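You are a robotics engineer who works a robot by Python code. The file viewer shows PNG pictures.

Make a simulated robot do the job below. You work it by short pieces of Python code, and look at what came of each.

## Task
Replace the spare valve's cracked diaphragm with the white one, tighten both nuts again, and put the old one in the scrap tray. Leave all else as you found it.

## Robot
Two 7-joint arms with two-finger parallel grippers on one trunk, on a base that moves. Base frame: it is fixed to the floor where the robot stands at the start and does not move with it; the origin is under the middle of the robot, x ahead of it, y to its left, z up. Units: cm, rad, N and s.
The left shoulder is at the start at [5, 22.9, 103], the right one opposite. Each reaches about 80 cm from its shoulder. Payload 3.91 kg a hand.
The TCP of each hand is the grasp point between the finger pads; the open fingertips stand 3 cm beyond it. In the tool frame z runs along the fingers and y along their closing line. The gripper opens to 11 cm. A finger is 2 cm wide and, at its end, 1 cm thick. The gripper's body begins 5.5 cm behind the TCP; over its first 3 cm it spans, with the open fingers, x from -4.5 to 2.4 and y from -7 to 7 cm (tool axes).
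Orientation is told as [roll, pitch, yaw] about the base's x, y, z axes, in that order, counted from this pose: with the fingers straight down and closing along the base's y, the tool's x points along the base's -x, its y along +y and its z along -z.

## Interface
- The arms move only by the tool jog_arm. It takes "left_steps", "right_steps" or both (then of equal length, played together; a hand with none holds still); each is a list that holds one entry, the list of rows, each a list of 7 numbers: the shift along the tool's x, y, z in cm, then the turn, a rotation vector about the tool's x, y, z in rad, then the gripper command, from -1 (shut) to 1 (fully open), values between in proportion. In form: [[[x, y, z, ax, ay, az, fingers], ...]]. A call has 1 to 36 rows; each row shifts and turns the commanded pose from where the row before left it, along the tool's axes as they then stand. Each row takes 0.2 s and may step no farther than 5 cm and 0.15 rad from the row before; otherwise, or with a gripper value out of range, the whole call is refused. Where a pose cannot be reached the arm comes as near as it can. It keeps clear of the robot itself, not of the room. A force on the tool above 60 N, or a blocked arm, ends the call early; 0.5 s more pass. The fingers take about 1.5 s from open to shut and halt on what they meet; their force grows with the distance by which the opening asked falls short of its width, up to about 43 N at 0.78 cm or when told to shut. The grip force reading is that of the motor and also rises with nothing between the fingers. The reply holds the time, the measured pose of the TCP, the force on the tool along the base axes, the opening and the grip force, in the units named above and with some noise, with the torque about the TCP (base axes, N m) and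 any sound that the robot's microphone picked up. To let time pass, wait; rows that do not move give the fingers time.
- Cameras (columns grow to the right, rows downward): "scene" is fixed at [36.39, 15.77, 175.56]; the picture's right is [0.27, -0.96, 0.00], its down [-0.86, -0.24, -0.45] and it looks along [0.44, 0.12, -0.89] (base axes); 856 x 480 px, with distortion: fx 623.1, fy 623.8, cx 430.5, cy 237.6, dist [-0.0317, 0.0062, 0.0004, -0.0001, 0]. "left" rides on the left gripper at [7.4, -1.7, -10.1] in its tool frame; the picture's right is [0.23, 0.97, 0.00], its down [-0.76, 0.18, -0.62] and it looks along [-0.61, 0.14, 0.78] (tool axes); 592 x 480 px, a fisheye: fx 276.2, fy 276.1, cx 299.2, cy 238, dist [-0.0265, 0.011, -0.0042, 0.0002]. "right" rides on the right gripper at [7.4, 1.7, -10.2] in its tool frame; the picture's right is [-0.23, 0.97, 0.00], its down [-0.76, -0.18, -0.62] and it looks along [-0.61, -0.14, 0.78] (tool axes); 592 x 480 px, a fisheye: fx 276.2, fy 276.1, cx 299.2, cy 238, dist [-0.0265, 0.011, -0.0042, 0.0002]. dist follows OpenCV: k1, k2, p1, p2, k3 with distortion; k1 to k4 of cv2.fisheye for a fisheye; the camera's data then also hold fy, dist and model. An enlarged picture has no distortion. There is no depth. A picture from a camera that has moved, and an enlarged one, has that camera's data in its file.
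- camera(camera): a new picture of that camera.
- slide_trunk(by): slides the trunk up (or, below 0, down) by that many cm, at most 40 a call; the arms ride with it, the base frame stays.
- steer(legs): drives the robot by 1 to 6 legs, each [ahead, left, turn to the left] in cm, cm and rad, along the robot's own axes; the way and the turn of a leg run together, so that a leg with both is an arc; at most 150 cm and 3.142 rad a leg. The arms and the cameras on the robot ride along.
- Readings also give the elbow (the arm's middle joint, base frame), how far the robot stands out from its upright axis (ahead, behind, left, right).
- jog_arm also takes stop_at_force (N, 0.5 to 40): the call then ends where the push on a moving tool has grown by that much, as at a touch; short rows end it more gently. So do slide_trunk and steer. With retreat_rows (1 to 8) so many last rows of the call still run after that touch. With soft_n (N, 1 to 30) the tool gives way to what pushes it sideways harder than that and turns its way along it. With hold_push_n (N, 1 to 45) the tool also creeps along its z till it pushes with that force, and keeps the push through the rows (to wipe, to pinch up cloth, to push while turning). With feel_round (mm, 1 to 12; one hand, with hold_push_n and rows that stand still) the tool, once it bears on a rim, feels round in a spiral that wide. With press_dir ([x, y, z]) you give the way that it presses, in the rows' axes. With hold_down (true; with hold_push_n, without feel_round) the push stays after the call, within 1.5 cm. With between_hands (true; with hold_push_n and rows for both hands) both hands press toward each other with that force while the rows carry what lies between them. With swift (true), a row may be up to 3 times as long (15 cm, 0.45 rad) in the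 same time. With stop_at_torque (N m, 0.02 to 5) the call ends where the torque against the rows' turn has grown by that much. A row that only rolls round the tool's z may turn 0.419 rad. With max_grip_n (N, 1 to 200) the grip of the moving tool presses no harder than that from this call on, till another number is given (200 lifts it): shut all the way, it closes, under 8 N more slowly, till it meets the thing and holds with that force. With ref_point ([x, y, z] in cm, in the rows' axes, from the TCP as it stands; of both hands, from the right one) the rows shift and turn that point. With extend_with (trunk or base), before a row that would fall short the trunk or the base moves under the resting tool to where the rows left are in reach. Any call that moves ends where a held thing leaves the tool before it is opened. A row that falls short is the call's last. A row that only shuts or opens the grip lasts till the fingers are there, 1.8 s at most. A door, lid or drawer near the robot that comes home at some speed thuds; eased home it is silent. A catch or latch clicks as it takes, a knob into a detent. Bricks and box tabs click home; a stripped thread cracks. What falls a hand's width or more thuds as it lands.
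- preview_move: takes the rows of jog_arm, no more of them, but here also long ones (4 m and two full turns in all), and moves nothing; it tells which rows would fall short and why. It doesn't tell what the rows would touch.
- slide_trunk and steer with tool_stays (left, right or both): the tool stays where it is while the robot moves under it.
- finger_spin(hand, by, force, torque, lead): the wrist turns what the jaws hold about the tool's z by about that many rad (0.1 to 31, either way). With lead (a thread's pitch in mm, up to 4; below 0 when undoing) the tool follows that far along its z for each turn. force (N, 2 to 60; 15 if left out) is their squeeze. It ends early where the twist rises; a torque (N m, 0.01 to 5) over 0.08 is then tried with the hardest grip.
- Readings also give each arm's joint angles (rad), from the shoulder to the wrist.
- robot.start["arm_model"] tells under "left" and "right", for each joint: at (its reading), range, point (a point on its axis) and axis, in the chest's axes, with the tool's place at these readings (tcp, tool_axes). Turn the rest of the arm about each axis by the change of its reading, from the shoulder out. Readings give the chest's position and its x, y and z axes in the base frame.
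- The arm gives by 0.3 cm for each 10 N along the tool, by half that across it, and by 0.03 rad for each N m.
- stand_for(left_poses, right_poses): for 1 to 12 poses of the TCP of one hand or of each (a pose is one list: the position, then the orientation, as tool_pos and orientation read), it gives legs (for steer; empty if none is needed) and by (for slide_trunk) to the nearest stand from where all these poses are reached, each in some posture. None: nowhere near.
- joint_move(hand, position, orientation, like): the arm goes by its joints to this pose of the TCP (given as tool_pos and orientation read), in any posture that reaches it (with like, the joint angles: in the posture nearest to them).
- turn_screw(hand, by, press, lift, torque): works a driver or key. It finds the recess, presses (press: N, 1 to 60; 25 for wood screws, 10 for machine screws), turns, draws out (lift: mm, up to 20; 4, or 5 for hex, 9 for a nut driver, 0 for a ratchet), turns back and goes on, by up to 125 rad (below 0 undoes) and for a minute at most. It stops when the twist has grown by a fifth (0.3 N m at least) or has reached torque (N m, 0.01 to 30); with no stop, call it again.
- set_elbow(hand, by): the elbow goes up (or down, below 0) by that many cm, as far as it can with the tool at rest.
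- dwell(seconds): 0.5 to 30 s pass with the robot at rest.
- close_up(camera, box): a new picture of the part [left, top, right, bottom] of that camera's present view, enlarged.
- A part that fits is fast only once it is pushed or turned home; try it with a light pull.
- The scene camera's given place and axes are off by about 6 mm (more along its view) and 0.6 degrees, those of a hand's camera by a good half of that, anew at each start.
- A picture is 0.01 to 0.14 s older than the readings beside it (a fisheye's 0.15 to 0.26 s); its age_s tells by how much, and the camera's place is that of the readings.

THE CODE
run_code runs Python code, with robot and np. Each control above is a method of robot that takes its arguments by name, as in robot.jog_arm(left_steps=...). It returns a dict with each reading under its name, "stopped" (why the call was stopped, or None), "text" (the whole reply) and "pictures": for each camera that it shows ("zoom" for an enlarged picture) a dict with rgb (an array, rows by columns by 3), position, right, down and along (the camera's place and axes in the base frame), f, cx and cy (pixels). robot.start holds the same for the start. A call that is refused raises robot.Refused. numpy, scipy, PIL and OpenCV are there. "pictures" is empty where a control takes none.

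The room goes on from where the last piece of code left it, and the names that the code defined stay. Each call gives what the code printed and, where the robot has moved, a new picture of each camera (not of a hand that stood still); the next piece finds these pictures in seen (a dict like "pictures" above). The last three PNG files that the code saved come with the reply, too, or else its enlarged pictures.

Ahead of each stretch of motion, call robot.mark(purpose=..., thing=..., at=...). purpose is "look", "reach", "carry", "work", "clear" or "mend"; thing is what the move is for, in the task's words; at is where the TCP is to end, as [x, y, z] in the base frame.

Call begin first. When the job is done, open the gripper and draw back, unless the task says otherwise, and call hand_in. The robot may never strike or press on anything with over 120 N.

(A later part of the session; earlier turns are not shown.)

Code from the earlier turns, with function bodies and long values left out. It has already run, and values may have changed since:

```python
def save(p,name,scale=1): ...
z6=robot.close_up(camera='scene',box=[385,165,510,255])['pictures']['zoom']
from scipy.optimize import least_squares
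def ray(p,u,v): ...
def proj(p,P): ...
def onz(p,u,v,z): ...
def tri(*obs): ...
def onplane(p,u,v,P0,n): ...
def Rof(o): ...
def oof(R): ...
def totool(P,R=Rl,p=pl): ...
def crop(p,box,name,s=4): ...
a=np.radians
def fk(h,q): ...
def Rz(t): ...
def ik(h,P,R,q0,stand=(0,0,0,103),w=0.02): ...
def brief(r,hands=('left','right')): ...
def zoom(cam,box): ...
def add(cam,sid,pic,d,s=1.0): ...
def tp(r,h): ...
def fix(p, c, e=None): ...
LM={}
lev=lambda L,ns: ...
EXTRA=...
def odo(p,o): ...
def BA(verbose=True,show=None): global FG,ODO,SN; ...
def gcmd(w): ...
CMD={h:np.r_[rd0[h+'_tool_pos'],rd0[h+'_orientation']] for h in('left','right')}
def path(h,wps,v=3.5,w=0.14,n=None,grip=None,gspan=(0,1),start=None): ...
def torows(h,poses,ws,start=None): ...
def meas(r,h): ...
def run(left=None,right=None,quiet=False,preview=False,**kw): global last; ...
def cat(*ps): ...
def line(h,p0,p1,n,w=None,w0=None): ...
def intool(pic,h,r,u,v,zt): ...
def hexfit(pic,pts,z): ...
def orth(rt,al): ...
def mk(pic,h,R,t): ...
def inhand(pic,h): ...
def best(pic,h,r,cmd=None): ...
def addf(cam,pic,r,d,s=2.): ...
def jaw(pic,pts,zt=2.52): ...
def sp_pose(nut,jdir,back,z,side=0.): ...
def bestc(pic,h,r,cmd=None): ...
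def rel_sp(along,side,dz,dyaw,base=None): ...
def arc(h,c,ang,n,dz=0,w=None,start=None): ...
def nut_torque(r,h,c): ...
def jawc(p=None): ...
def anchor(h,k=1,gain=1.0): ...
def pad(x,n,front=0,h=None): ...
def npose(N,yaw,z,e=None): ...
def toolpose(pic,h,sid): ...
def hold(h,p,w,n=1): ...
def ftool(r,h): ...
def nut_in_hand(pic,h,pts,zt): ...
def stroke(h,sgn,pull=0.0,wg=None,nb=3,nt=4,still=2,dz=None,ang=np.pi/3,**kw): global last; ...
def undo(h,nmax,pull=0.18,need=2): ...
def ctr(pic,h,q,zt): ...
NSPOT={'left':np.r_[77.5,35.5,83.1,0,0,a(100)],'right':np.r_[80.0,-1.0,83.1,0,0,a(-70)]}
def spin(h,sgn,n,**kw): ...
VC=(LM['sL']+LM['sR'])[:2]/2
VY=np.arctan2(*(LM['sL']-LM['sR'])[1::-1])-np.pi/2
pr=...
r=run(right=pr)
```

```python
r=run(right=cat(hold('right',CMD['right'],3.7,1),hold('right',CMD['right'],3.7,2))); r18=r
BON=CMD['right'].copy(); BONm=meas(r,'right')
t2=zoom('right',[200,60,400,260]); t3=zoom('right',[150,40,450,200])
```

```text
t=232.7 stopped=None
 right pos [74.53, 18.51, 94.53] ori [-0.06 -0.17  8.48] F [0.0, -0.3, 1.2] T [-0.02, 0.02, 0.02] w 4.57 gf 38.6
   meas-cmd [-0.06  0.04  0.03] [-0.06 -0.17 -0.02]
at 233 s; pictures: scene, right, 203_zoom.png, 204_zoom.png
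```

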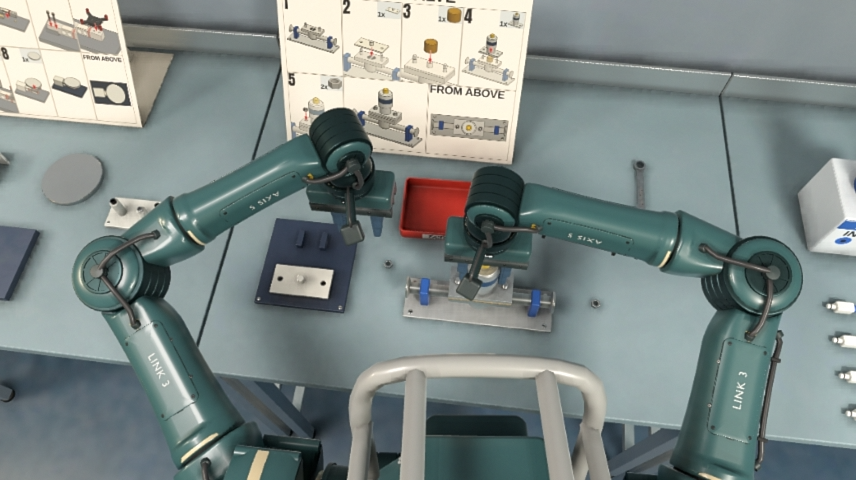

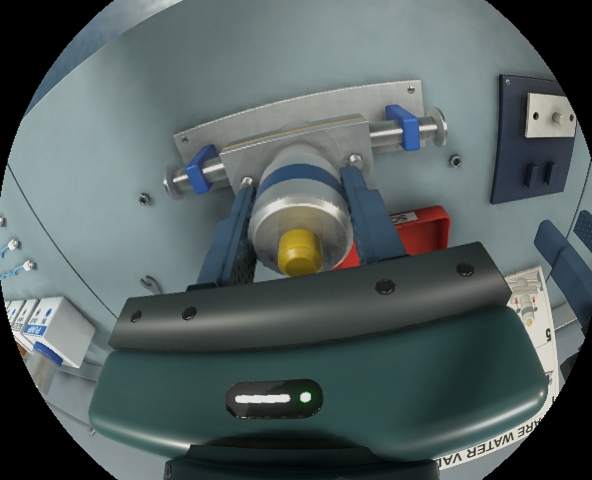

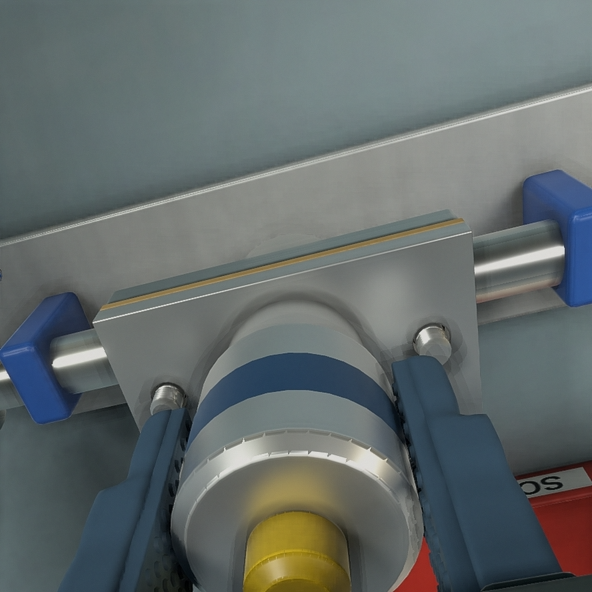

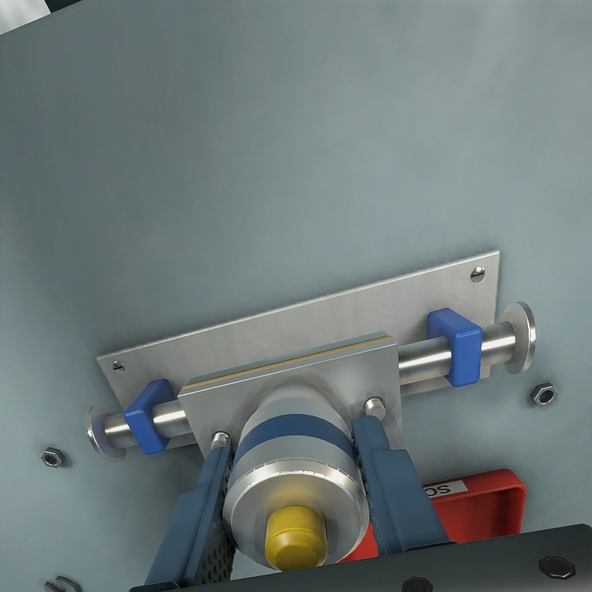

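```python
robot.mark(purpose='carry',thing='bonnet off the valve',at=[77.5,0,98.5])
r=run(right=path('right',[BON+[0,0,3.5,0,0,0]],v=0.5),stop_at_force=15); r19=r
u1=zoom('left',[15,20,175,160]); u2=zoom('right',[150,40,450,200])
```

```text
t=234.8 stopped=None
 right pos [74.51, 18.56, 98.11] ori [-0.06 -0.17  8.59] F [-0.3, -0.2, -3.7] T [0.0, 0.0, -0.02] w 4.57 gf 39.0
   meas-cmd [-0.08  0.09  0.11] [-0.06 -0.17  0.09]
at 235 s; pictures: scene, right, 207_zoom.png, 208_zoom.png
```

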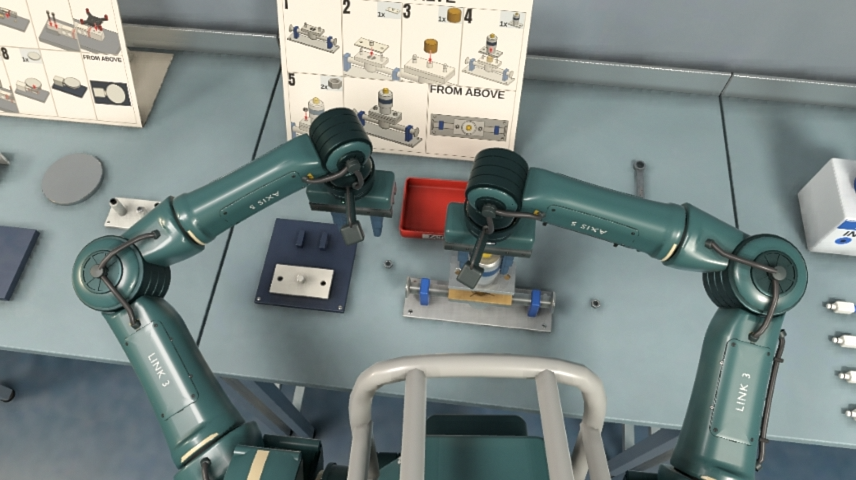

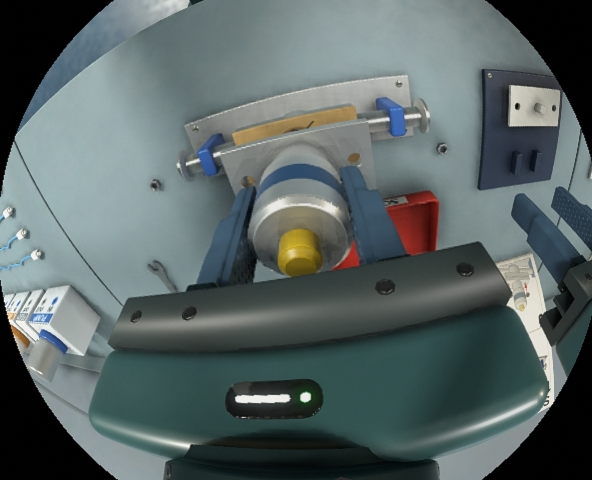

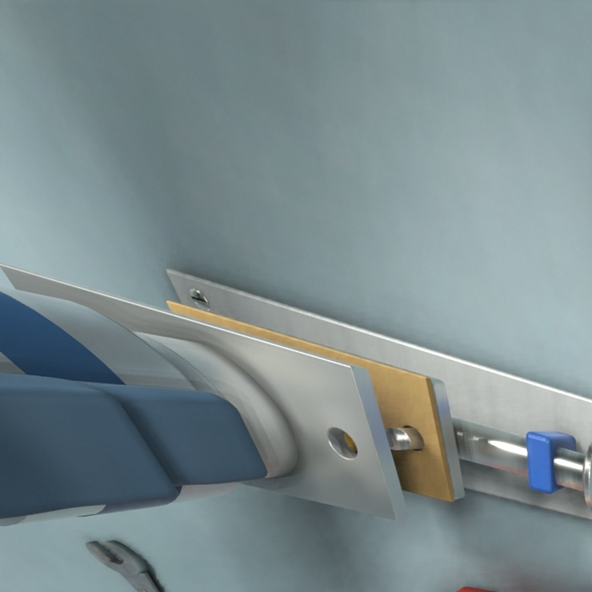

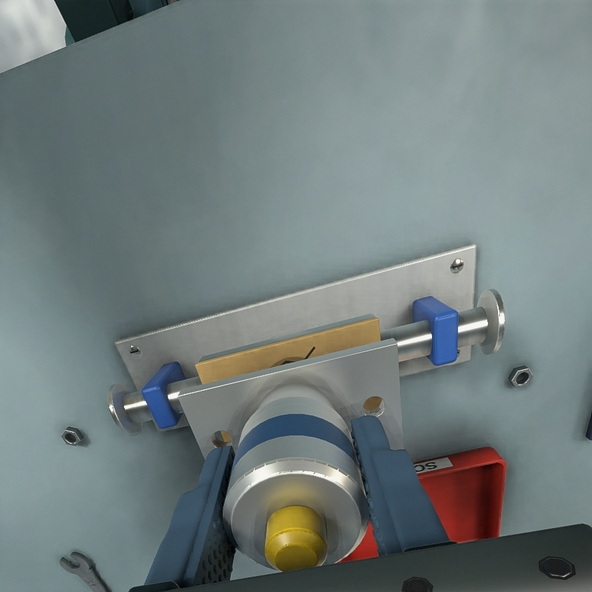

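```python
anchor('left',1,0.5)
pr=path('right',[[75.3,14,98.8,VY],[77.6,-2,98.5,VY]],v=2.6)
pl=path('left',[[*(VC+[-0.8,6]),96.8,VY],[*VC,95.5,VY]],v=2.6)
n=max(len(pr[0]),len(pl[0])+3)
robot.mark(purpose='reach',thing='brass compressor; right hand holds the bonnet aside',at=[*VC.round(1),91.3])
r=run(left=pad(pl,n,n-len(pl[0]),'left'),right=pad(pr,n)); r20=r
v1=zoom('left',[215,85,385,235]); v2=zoom('right',[400,50,520,150]); v3=zoom('scene',[440,255,525,312])
```

```text
t=237.9 stopped=None
 left pos [74.77, 18.42, 95.51] ori [ 0.11 -0.17  8.31] F [0.6, -0.3, 0.6] T [0.0, 0.01, -0.02] w 4.06 gf 0.0
   meas-cmd [ 0.18 -0.05  0.01] [ 0.11 -0.17 -0.19]
t=237.9 stopped=None
 right pos [77.74, -2.06, 98.61] ori [-0.06 -0.17  8.48] F [-0.7, 0.0, -4.0] T [-0.01, -0.01, 0.02] w 4.57 gf 39.5
   meas-cmd [ 0.14 -0.06  0.11] [-0.06 -0.17 -0.02]
at 238 s; pictures: scene, right, left, 211_zoom.png, 212_zoom.png, 213_zoom.png
```

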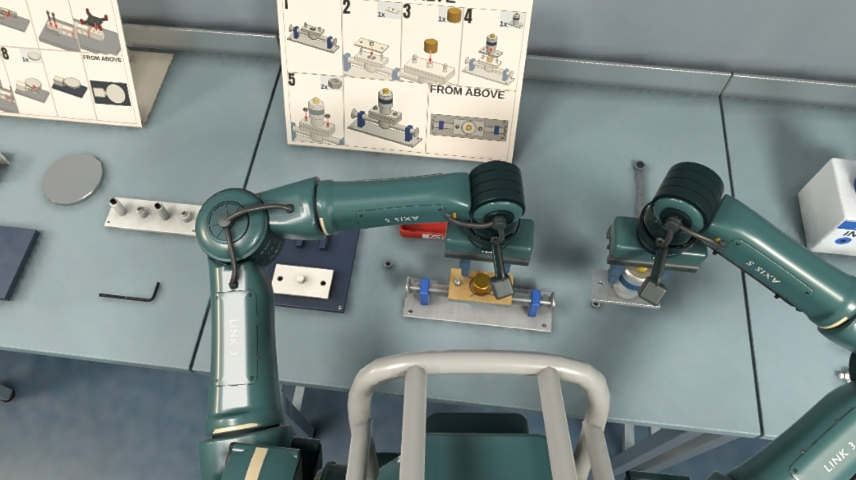

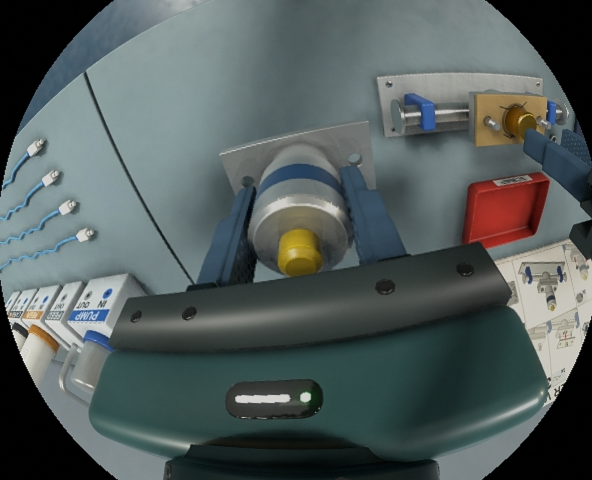

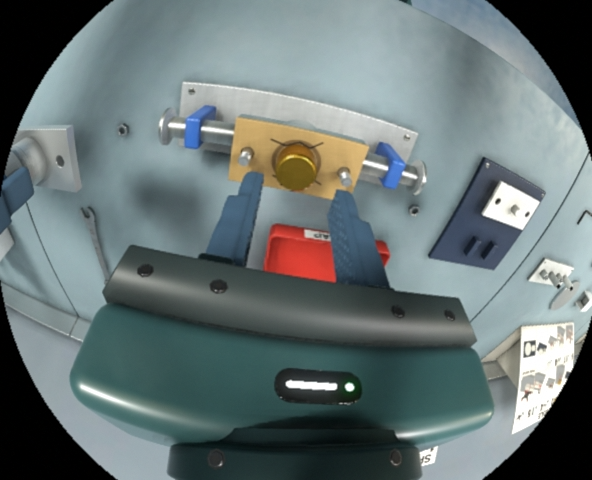

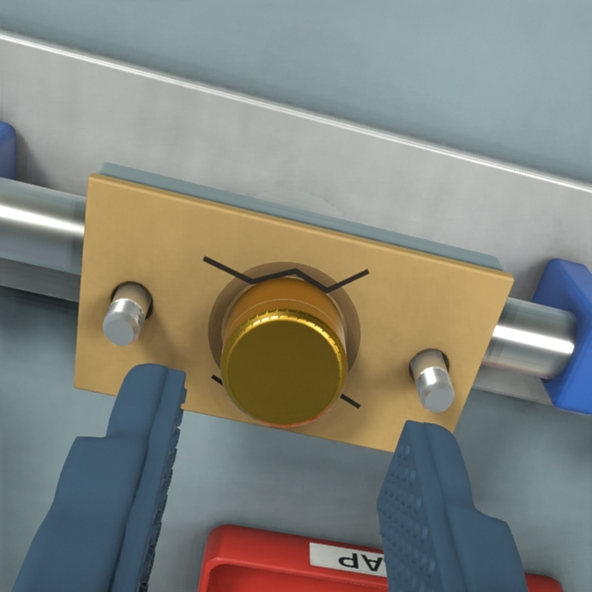

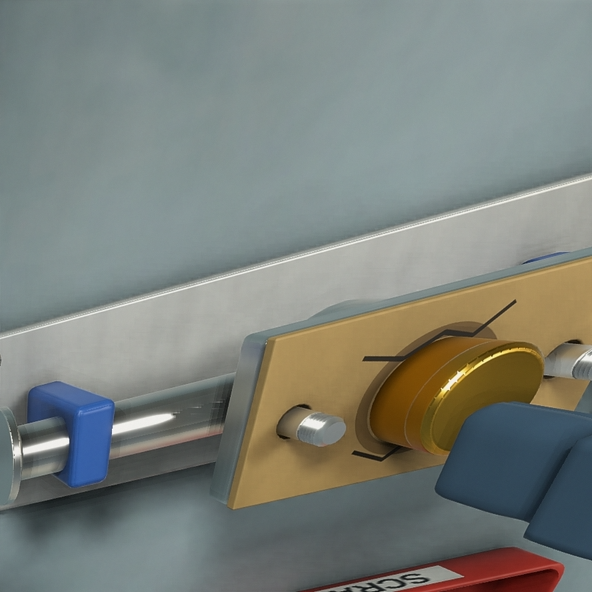

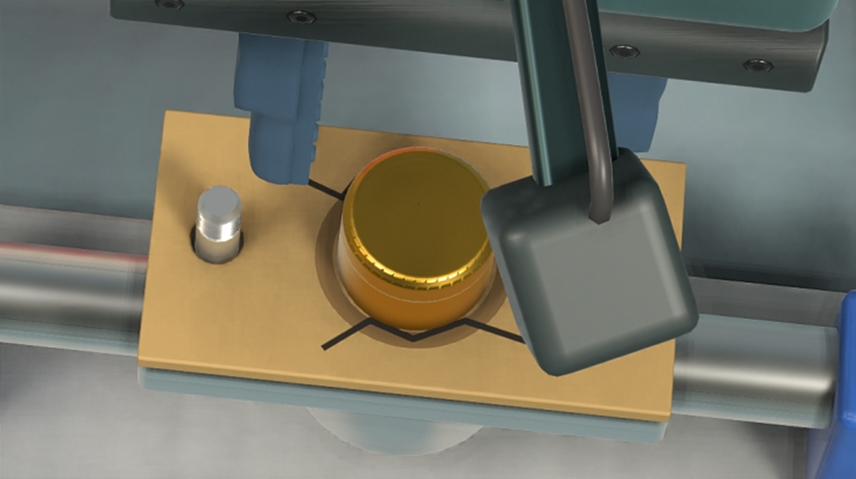

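```python
V1=best(v1,'left',r20,CMD['left']); V2=best(v2,'right',r20,CMD['right'])
add('left','l20',V1,dict(sR=(121,327),sL=(437,397),oNR=(89,177),oNL=(514,278),oFR=(74,386)),1.5); add('left','l20',V1,dict(ct=(283,373)),3)
add('right','r20',V2,dict(sR=(330,431),oNR=(274,340),oFR=(232,509)),1.5); add('right','r20',V2,dict(ct=(488,398)),4)
add('scene','s',v3,dict(sL=(219,201),oNL=(138,359),oNR=(671,411),oFR=(686,163)),2); add('scene','s',v3,dict(ct=(418,213)),3)
addf('left',v1,r20,{(1,-1):(186,372),(1,1):(406,420),(-1,1):(377,501)},1.5)
EXTRA.append(lambda L:lev(L,['oNL','oNR','oFR']))
BA(show=['sL','sR','fNL','oNL','oNR','oFR','ct','wk','whL','whR','wNL','wNR','wFL','wFR']); print(SN['l20'])
PL=toolpose(V1,'left','l20'); print(PL[:3],np.degrees(PL[3:]))
def circ(pic,pts,z):
    P=np.array([onz(pic,*q,z) for q in pts])[:,:2]
    s=least_squares(lambda x:np.linalg.norm(P-x[:2],axis=1)-x[2],[*P.mean(0),1]); print('circle',s.x,np.abs(s.fun).max().round(3)); return s.x
p=fix(V1,'left',SN['l20'])
circ(p,[(221,368),(240,328),(283,310),(330,330),(347,372),(325,412),(282,425),(240,410)],LM['ct'][2]-0.08)
circ(p,[(228,312),(250,288),(292,277),(330,297)],LM['oNL'][2])
```

```text
rms 0.6763557636167087 finger [0.976 0.067 3.016] odo [-0.006  0.035 -0.   ]
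scene [0.471 0.008 0.307] [ 0.633 -0.295  0.281]
left [ 0.119  0.175 -0.789] [-0.045 -0.088 -0.148]
right [ 0.012  0.167 -0.017] [-0.239 -0.166 -0.061]
sL [74.062 21.981 89.48 ] [0.026 0.028 0.083]
sR [75.118 14.902 89.48 ] [0.026 0.025 0.083]
fNL [71.469 22.769 88.54 ] [0.029 0.03  0.084]
oNL [71.424 22.771 87.832] [0.043 0.042 0.099]
oNR [72.894 13.358 87.832] [0.036 0.035 0.098]
oFR [77.735 14.087 87.833] [0.045 0.034 0.099]
ct [74.552 18.463 89.925] [0.06  0.055 0.138]
wk [70.248 47.081 83.262] [0.051 0.055 0.124]
whL [69.718 50.636 82.125] [0.053 0.059 0.098]
whR [70.764 43.501 82.125] [0.048 0.05  0.098]
wNL [67.088 51.437 82.124] [0.053 0.06  0.098]
wNR [68.535 41.92  82.124] [0.047 0.048 0.097]
wFL [72.013 52.177 82.124] [0.056 0.063 0.098]
wFR [73.489 42.658 82.123] [0.049 0.05  0.098]
  big left l9 whR [-3.574  0.324]
[ 0.011  0.102  0.047  0.    -0.     0.   ]
[74.697 18.553 95.559] [ 0.169 -0.186  8.337]
circle [74.572 18.432  1.35 ] 0.027
circle [74.69  18.475  1.451] 0.016
at 238 s; pictures: none, as the robot has not moved
```

```python
CMD['left']=PL.copy()
CC=np.array([74.58,18.45]); CPOSE=np.r_[CC,91.4,0,0,VY]
x=path('left',[CPOSE+[0,0,2.2,0,0,0],CPOSE],v=1.3,grip=3.7,gspan=(0,0.3))
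r=run(left=x)
if np.linalg.norm(r['left_force'])<3:
    r=run(left=cat(hold('left',CPOSE,2.3,1),hold('left',CPOSE,2.3,2))); r21=r; CPm=meas(r,'left')
    w1=zoom('left',[215,100,385,250])
    robot.mark(purpose='carry',thing='brass compressor to the bench',at=[66.5,33.5,83.6])
    r=run(left=path('left',[CPOSE+[0,0,2.9,0,0,0]],v=0.5),stop_at_force=6); r22=r
    w2=zoom('left',[215,100,385,250]); w3=zoom('right',[460,70,570,170])
```

```text
t=239.3 stopped=None
 left pos [74.64, 18.33, 91.39] ori [ 0.11 -0.17  8.31] F [-0.6, 0.5, 1.1] T [0.04, -0.01, 0.0] w 3.67 gf 0.1
   meas-cmd [ 0.06 -0.12 -0.01] [ 0.11 -0.17 -0.19]
t=240.5 stopped=None
 left pos [74.68, 18.35, 91.39] ori [-0.29  0.06  8.59] F [-0.3, 1.0, 0.7] T [-0.02, 0.05, 0.01] w 2.73 gf 25.0
   meas-cmd [ 0.1  -0.1  -0.01] [-0.29  0.06  0.09]
t=242.5 stopped=None
 left pos [74.52, 18.4, 94.34] ori [-0.29 -0.06  8.59] F [-0.5, 0.2, -0.5] T [0.02, -0.01, -0.01] w 2.73 gf 25.2
   meas-cmd [-0.06 -0.05  0.04] [-0.29 -0.06  0.09]
at 243 s; pictures: scene, left, 217_zoom.png, 219_zoom.png, 220_zoom.png
```

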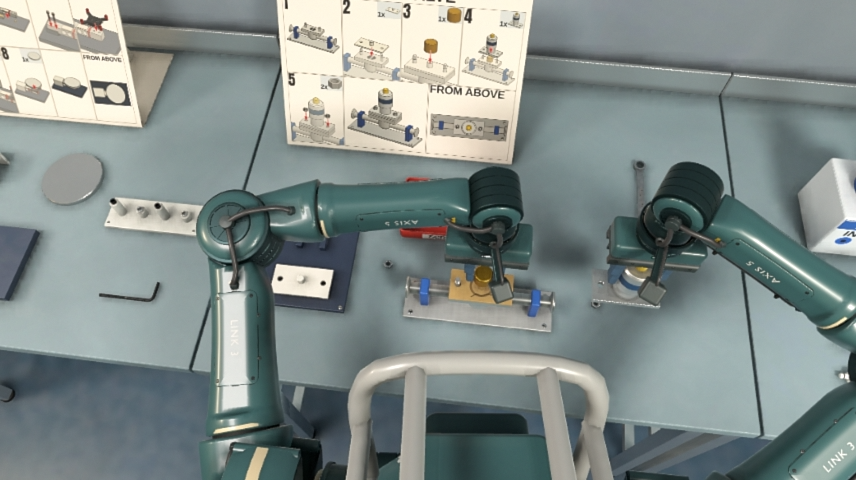

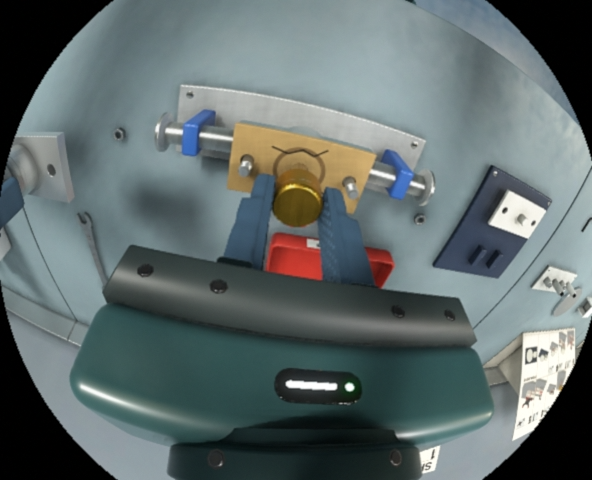

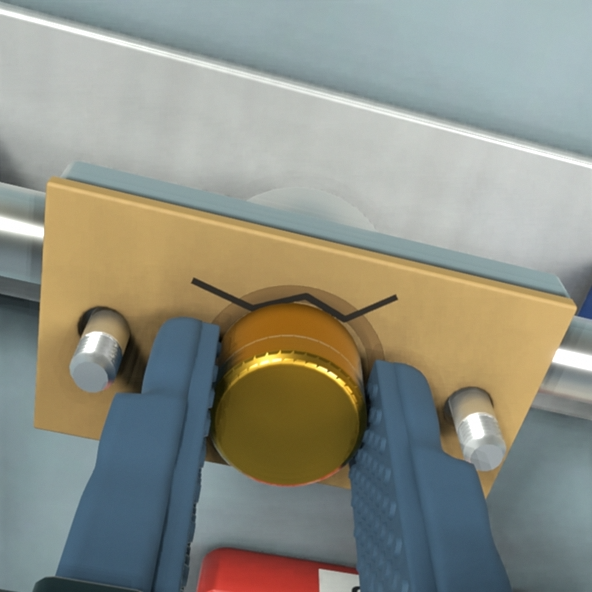

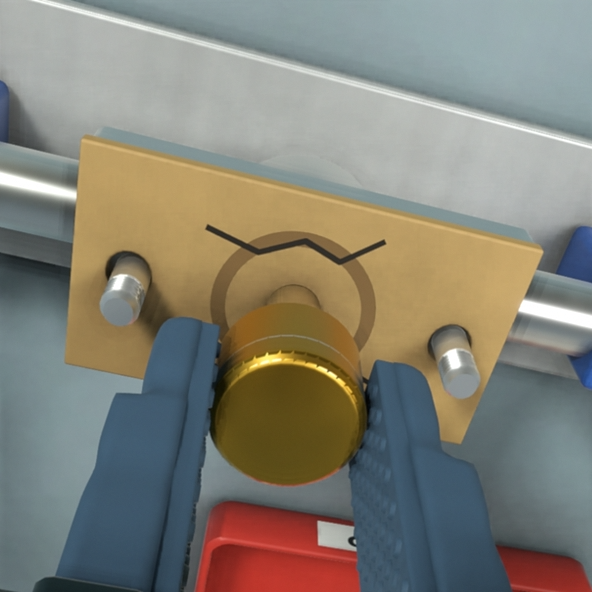

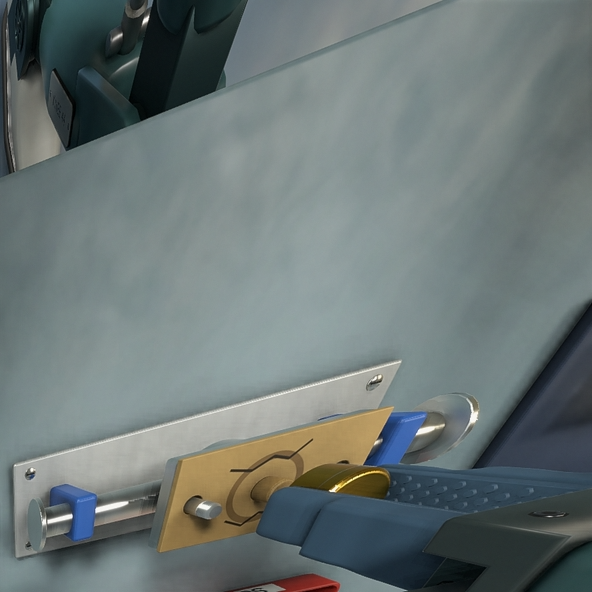

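```python
anchor('left',3,0.7)
CSPOT=np.r_[66.5,33.5,83.6,0,0,VY]
r=run(left=path('left',[[71,25,94.3,VY],CSPOT+[0.4,-0.8,6,0,0,0],CSPOT+[0,0,2.5,0,0,0],CSPOT+[0,0,0.5,0,0,0]],v=2.6))
anchor('left',1,0.4)
r=run(left=line('left',CMD['left'],np.r_[CMD['left'][:2],83.1,CMD['left'][3:]],10),stop_at_force=2.5); r23=r
CSPOT=meas(r,'left')
x1=zoom('scene',[440,255,525,312])
```

```text
t=245.3 stopped=None
 left pos [66.39, 33.41, 83.98] ori [-0.29 -0.06  8.59] F [-0.3, 0.4, -1.4] T [0.01, 0.0, -0.01] w 2.73 gf 25.1
   meas-cmd [-0.11 -0.09 -0.12] [-0.29 -0.06  0.09]
t=247.4 stopped=stopped in row 8 (left hand): the force on the tool changed by as much as was asked; the commanded pose now lies on the row's line, as far along as the tool got
 left pos [66.54, 33.46, 83.47] ori [-0.29  0.06  8.59] F [-0.3, 0.5, 0.1] T [0.01, 0.01, -0.02] w 2.73 gf 25.1
   meas-cmd [0. 0. 0.] [0. 0. 0.]
at 247 s; pictures: scene, left, 224_zoom.png
```

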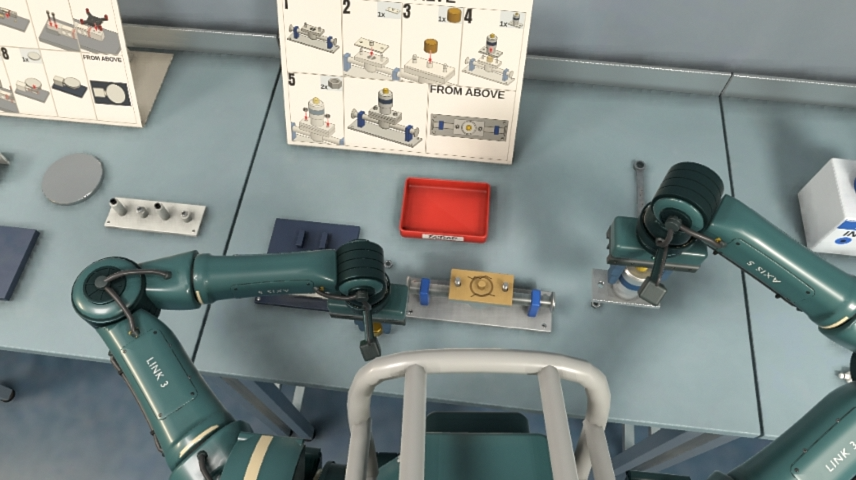

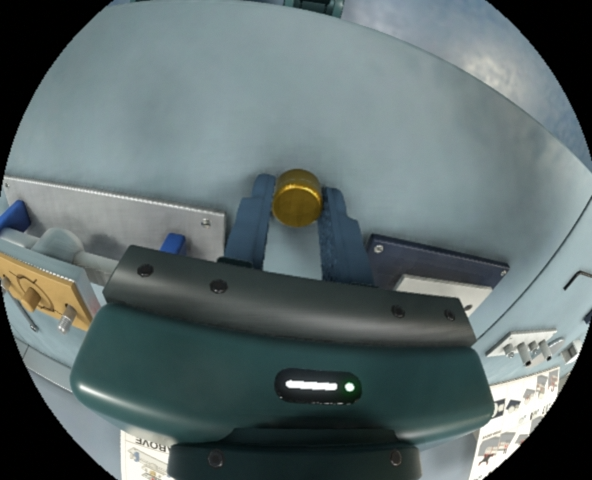

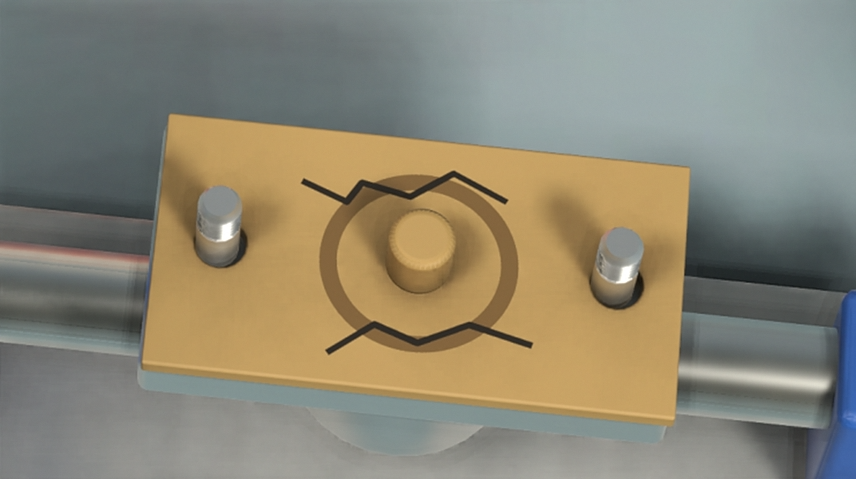

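```python
X1=fix(x1,'scene'); K=onz(X1,422,237,87.83+1.15); print('knob',K,'studs',onz(X1,219,201,89.48),onz(X1,622,244,89.48))
Z6=fix(z6,'scene'); tr=np.array([onz(Z6,*q,82.6) for q in [(175,345),(637,385),(655,98),(210,66)]]); TC=tr.mean(0); print(tr,TC)
CSPOT=np.r_[66.48,33.45,83.5,0,0,VY]; CMD['left'][:3]=CSPOT[:3]
robot.mark(purpose='clear',thing='brass compressor',at=[66.5,33.5,87])
r=run(left=hold('left',CMD['left'],3.7,1),quiet=True); x2=zoom('left',[215,100,385,250]); r24=r
OPOSE=np.r_[K[:2],91.1,0,0,VY]
robot.mark(purpose='reach',thing='cracked diaphragm',at=OPOSE[:3].round(1).tolist())
x=path('left',[CSPOT+[0,0,4,0,0,0],[68.5,30,93,VY],[73.3,21,94.6,VY],OPOSE+[0,0,2,0,0,0],OPOSE],v=2.4,grip=2.3,gspan=(0.3,0.6))
for p,w in zip(*x): print(p[:3].round(1),w.round(1),end=' | ')
r=run(left=x); r25=r
x3=zoom('left',[215,100,385,250])
```

```text
knob [74.529 18.351 88.98 ] studs [74.042 21.991 89.48 ] [75.109 14.872 89.48 ]
[[83.266 34.143 82.6  ]
 [85.696 19.676 82.6  ]
 [96.274 21.5   82.6  ]
 [93.654 36.035 82.6  ]] [89.723 27.839 82.6  ]
[66.5 33.4 84.4] 3.7 | [66.5 33.4 86.1] 3.7 | [66.5 33.4 88.3] 3.7 | [67.  32.5 90.3] 3.7 | [67.7 31.3 92. ] 3.4 | [68.7 29.7 93.1] 3.1 | [69.7 27.8 93.7] 2.8 | [70.7 25.9 94.1] 2.4 | [71.8 24.  94.4] 2.3 | [72.8 22.  94.6] 2.3 | [73.7 20.1 94.4] 2.3 | [74.5 18.4 93.3] 2.3 | [74.5 18.4 91.8] 2.3 | [74.5 18.4 91.1] 2.3 | t=251.2 stopped=None
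 left pos [74.69, 18.32, 90.87] ori [0.34 0.06 8.48] F [-0.3, 0.0, -0.5] T [0.01, 0.02, 0.02] w 2.28 gf 0.2
   meas-cmd [ 0.16 -0.03 -0.23] [ 0.34  0.06 -0.02]
at 251 s; pictures: scene, left, 227_zoom.png, 229_zoom.png
```

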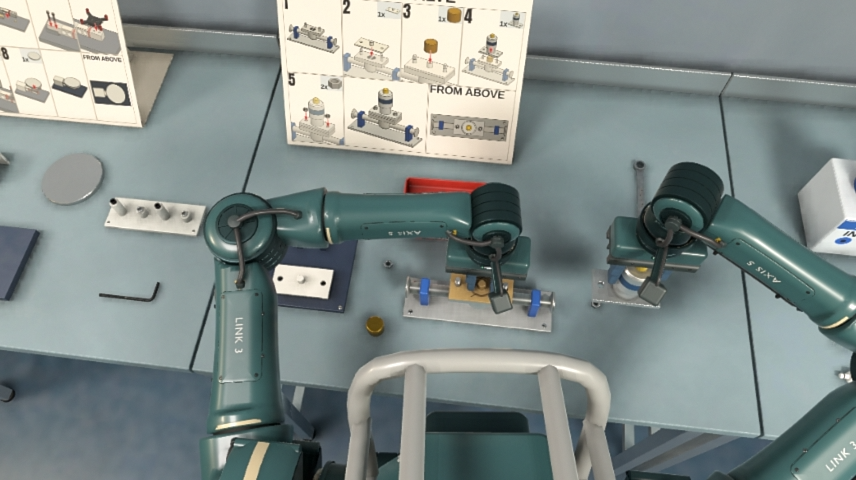

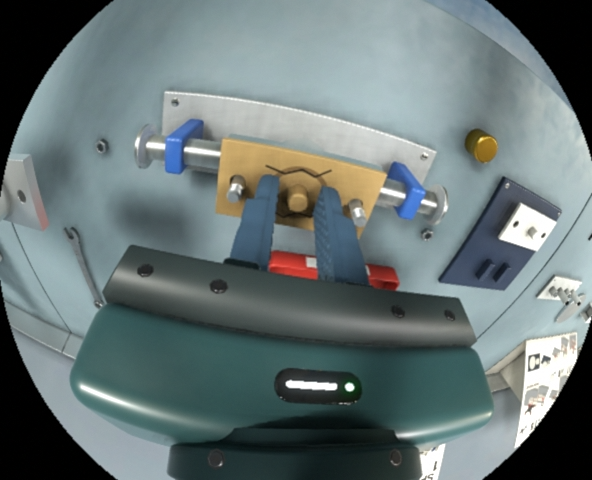

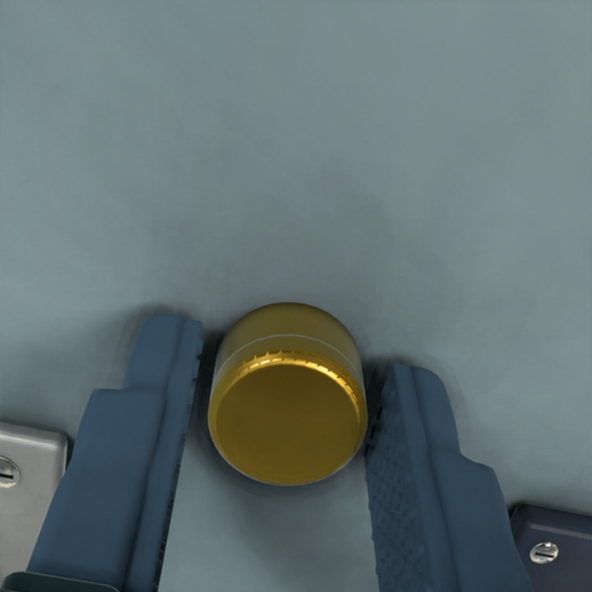

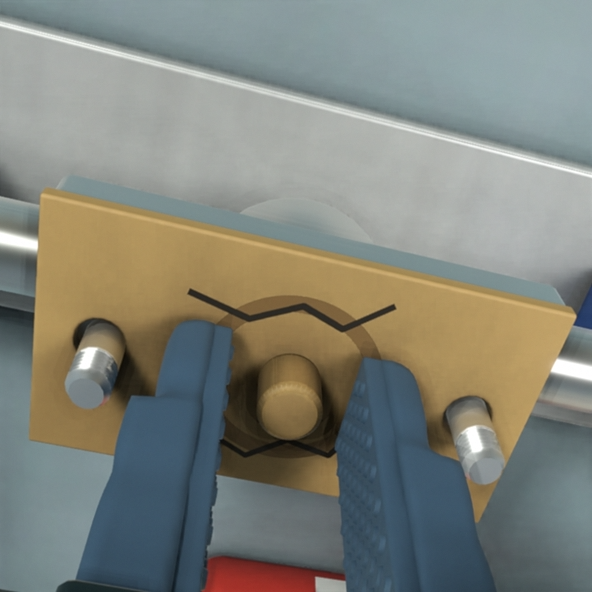

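```python
anchor('left',1,0.6)
r=run(left=hold('left',CMD['left'],0.75,1))
robot.mark(purpose='carry',thing='cracked diaphragm to the scrap tray',at=[89.7,27.8,83.7])
r=run(left=path('left',[CMD['left']+[0,0,2.7,0,0,0]],v=0.5),stop_at_force=6); r26=r
y1=zoom('left',[215,100,385,250])
if not r['stopped'] and r['left_grip_width']>1:
    TP=np.r_[TC[:2],84.3,0,0,a(9.8)]
    x=path('left',[[80,21.5,94.3,VY],TP+[-0.8,-0.5,5,0,0,0],TP+[0,0,2,0,0,0],TP],v=2.6)
    r=run(left=x); anchor('left',1,0.4)
    r=run(left=line('left',CMD['left'],np.r_[CMD['left'][:2],83.0,CMD['left'][3:]],10),stop_at_force=2.5); r27=r
y2=zoom('scene',[440,255,525,312])
```

```text
t=251.7 stopped=None
 left pos [74.58, 18.27, 91.02] ori [0.63 0.   8.59] F [1.8, 1.3, 0.7] T [0.01, -0.07, 0.0] w 1.11 gf 14.1
   meas-cmd [-0.05 -0.06  0.06] [ 0.42 -0.03  0.11]
t=253.8 stopped=None
 left pos [74.56, 18.22, 93.75] ori [0.   0.06 8.59] F [0.0, -0.4, 0.4] T [0.04, 0.0, 0.02] w 1.08 gf 21.0
   meas-cmd [-0.07 -0.11  0.09] [-0.21  0.02  0.11]
t=256.7 stopped=None
 left pos [89.65, 27.66, 84.37] ori [ 0.   -0.06  9.51] F [0.2, 0.0, 0.3] T [0.0, 0.02, 0.02] w 1.08 gf 21.3
   meas-cmd [-0.07 -0.18  0.07] [ 0.   -0.06 -0.29]
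t=258.5 stopped=stopped in row 6 (left hand): the force on the tool changed by as much as was asked; the commanded pose now lies on the row's line, as far along as the tool got
 left pos [89.66, 27.81, 83.99] ori [ 0.11 -0.06  9.51] F [-0.7, 0.3, 1.1] T [0.05, 0.03, 0.01] w 1.08 gf 20.9
   meas-cmd [0. 0. 0.] [0. 0. 0.]
at 258 s; pictures: scene, left, 233_zoom.png, 236_zoom.png
```

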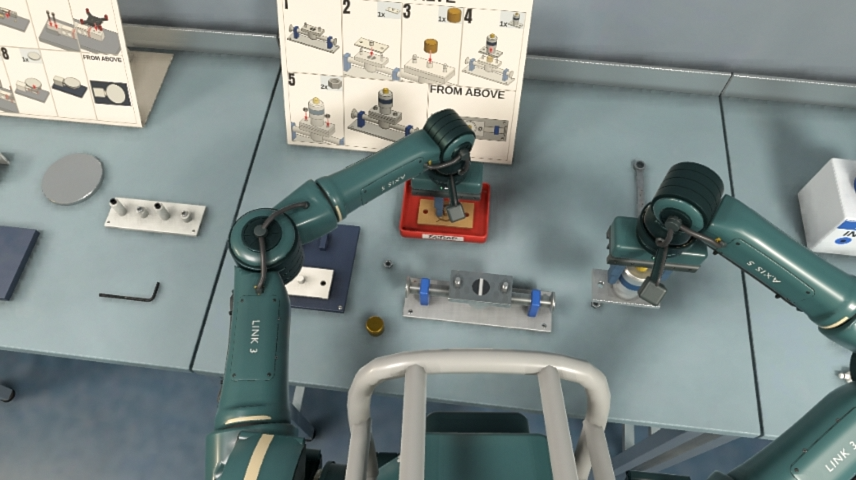

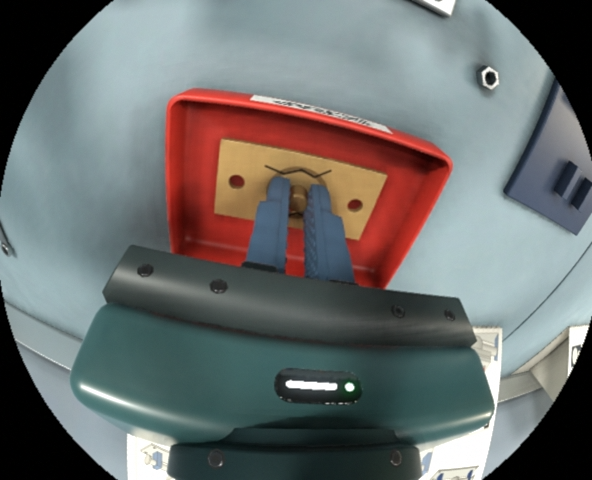

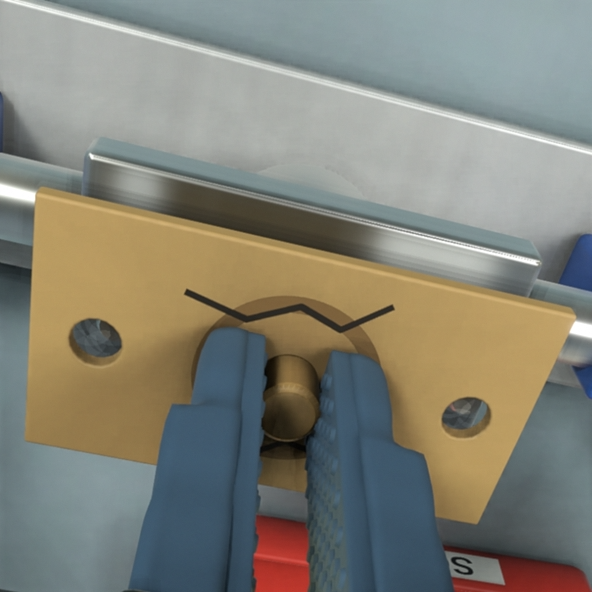

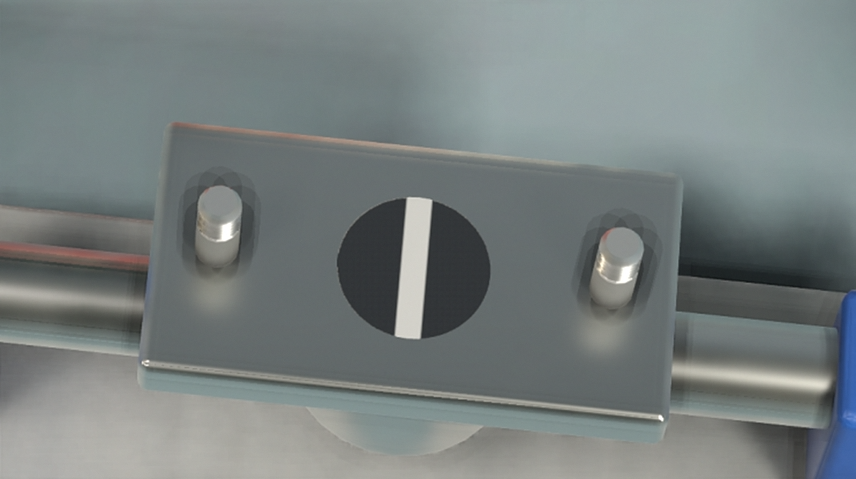

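```python
robot.mark(purpose='clear',thing='cracked diaphragm',at=[89.7,27.8,88])
r=run(left=hold('left',CMD['left'],2.3,1),quiet=True)
WY=np.arctan2(*(LM['whL']-LM['whR'])[1::-1])-np.pi/2; WC=(LM['whL']+LM['whR'])[:2]/2
WP=np.r_[WC,85.4,0,0,WY]; print(WP,np.degrees(WY))
robot.mark(purpose='reach',thing='white diaphragm',at=WP[:3].round(1).tolist())
x=path('left',[CMD['left']+[0,0,3,0,0,0],[84,33.5,90.3,WY],[72.5,45,90,WY],WP+[0,0,2,0,0,0],WP],v=2.8)
r=run(left=x); r28=r
y3=zoom('left',[215,100,385,250]); y4=zoom('scene',[385,165,510,255])
```

```text
[70.241 47.068 85.4    0.     0.     0.146] 8.342603599526354
t=262.5 stopped=None
 left pos [70.13, 46.98, 85.35] ori [0.06 0.17 8.77] F [-0.4, 0.3, 2.7] T [-0.05, 0.01, -0.02] w 2.28 gf 0.2
   meas-cmd [-0.11 -0.09 -0.05] [0.06 0.17 0.42]
at 262 s; pictures: scene, left, 240_zoom.png, 241_zoom.png
```

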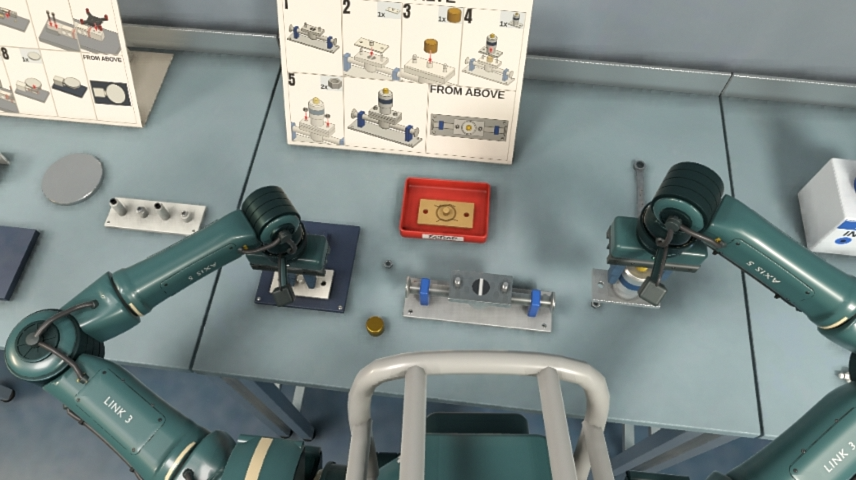

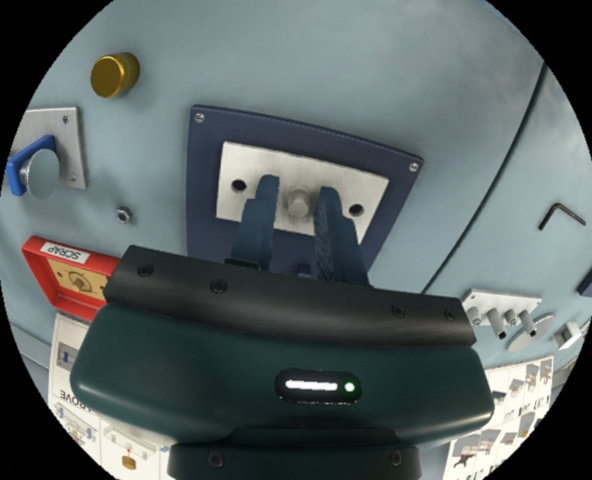

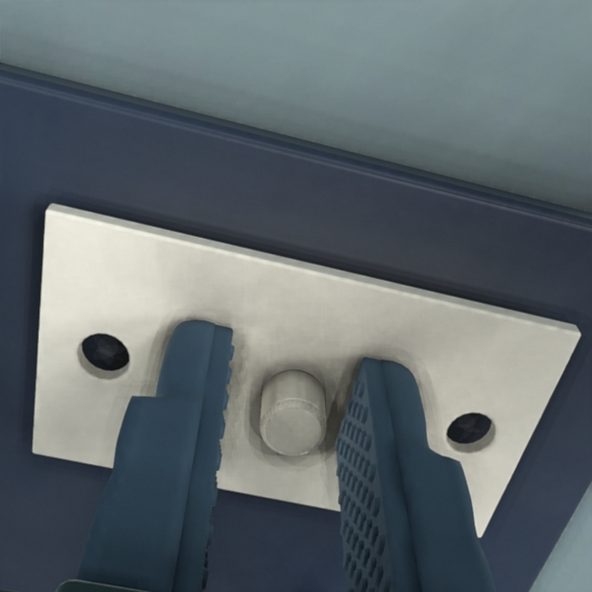

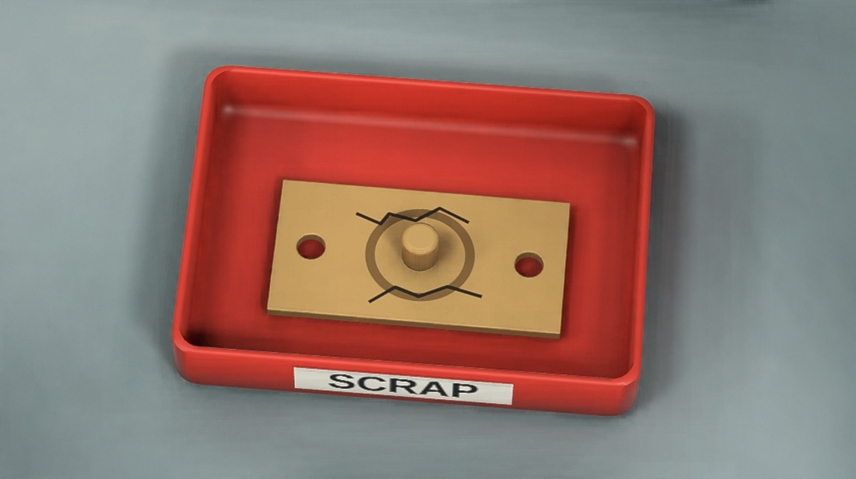

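```python
hR=ctr(y3,'left',(104,357),3.03); hL=ctr(y3,'left',(471,432),3.03); print(hR,hL,np.linalg.norm(hL-hR),(hR+hL)/2,np.degrees(np.arctan2(*(hL-hR))))
anchor('left',1,0.6)
c=(hR+hL)/2; T=CMD['left'].copy(); T[:3]+=Rof(T[3:])@[c[0],c[1],-0.22]
r=run(left=cat(line('left',CMD['left'],T,1),hold('left',T,0.6,1),hold('left',T,0.6,1))); r29=r
y5=zoom('left',[215,100,385,250])
```

```text
[-0.136 -3.4  ] [-0.125  3.72 ] 7.120008497185941 [-0.131  0.16 ] 0.08851869005675285
t=263.8 stopped=None
 left pos [70.22, 47.05, 85.57] ori [0.   0.17 8.71] F [0.3, 0.0, 0.3] T [0.0, -0.04, 0.0] w 1.07 gf 23.1
   meas-cmd [-0.06 -0.14 -0.02] [-0.03  0.07  0.11]
at 264 s; pictures: scene, left, 244_zoom.png
```

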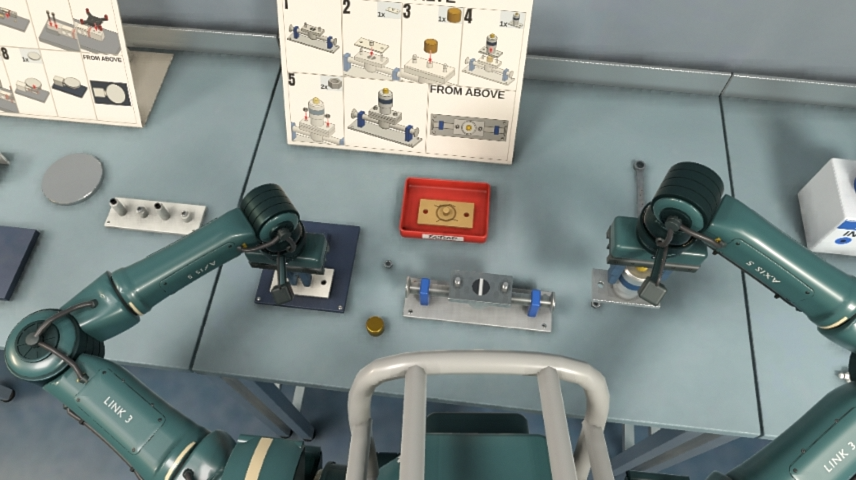

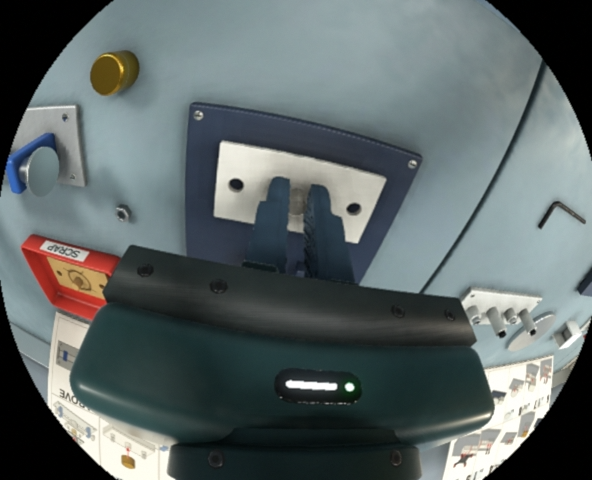

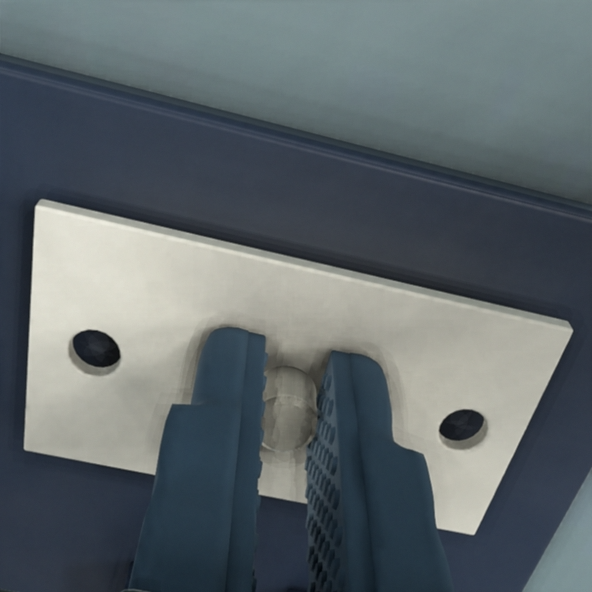

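```python
anchor('left',1,0.4)
VC=(LM['sL']+LM['sR'])[:2]/2; VY=np.arctan2(*(LM['sL']-LM['sR'])[1::-1])-np.pi/2
DP=np.r_[VC,93.45,0,0,VY]
robot.mark(purpose='carry',thing='white diaphragm onto the studs',at=[*VC.round(1),91.1])
x=path('left',[CMD['left']+[0,0,2.5,0,0,0],[71.5,39,93,VY],[73.3,28,94.8,VY],DP+[-0.2,1.5,1.0,0,0,0],DP],v=2.6)
r=run(left=x); r30=r
y6=zoom('left',[215,100,385,250]); y7=zoom('right',[460,90,570,150]); y8=zoom('scene',[440,255,525,312])
```

```text
t=267.4 stopped=None
 left pos [74.51, 18.59, 93.43] ori [-0.17  0.11  8.25] F [-0.2, -0.9, -0.4] T [0.02, 0.02, 0.0] w 1.07 gf 23.1
   meas-cmd [-0.08  0.15 -0.02] [-0.17  0.11 -0.24]
at 267 s; pictures: scene, left, 247_zoom.png, 248_zoom.png, 249_zoom.png
```

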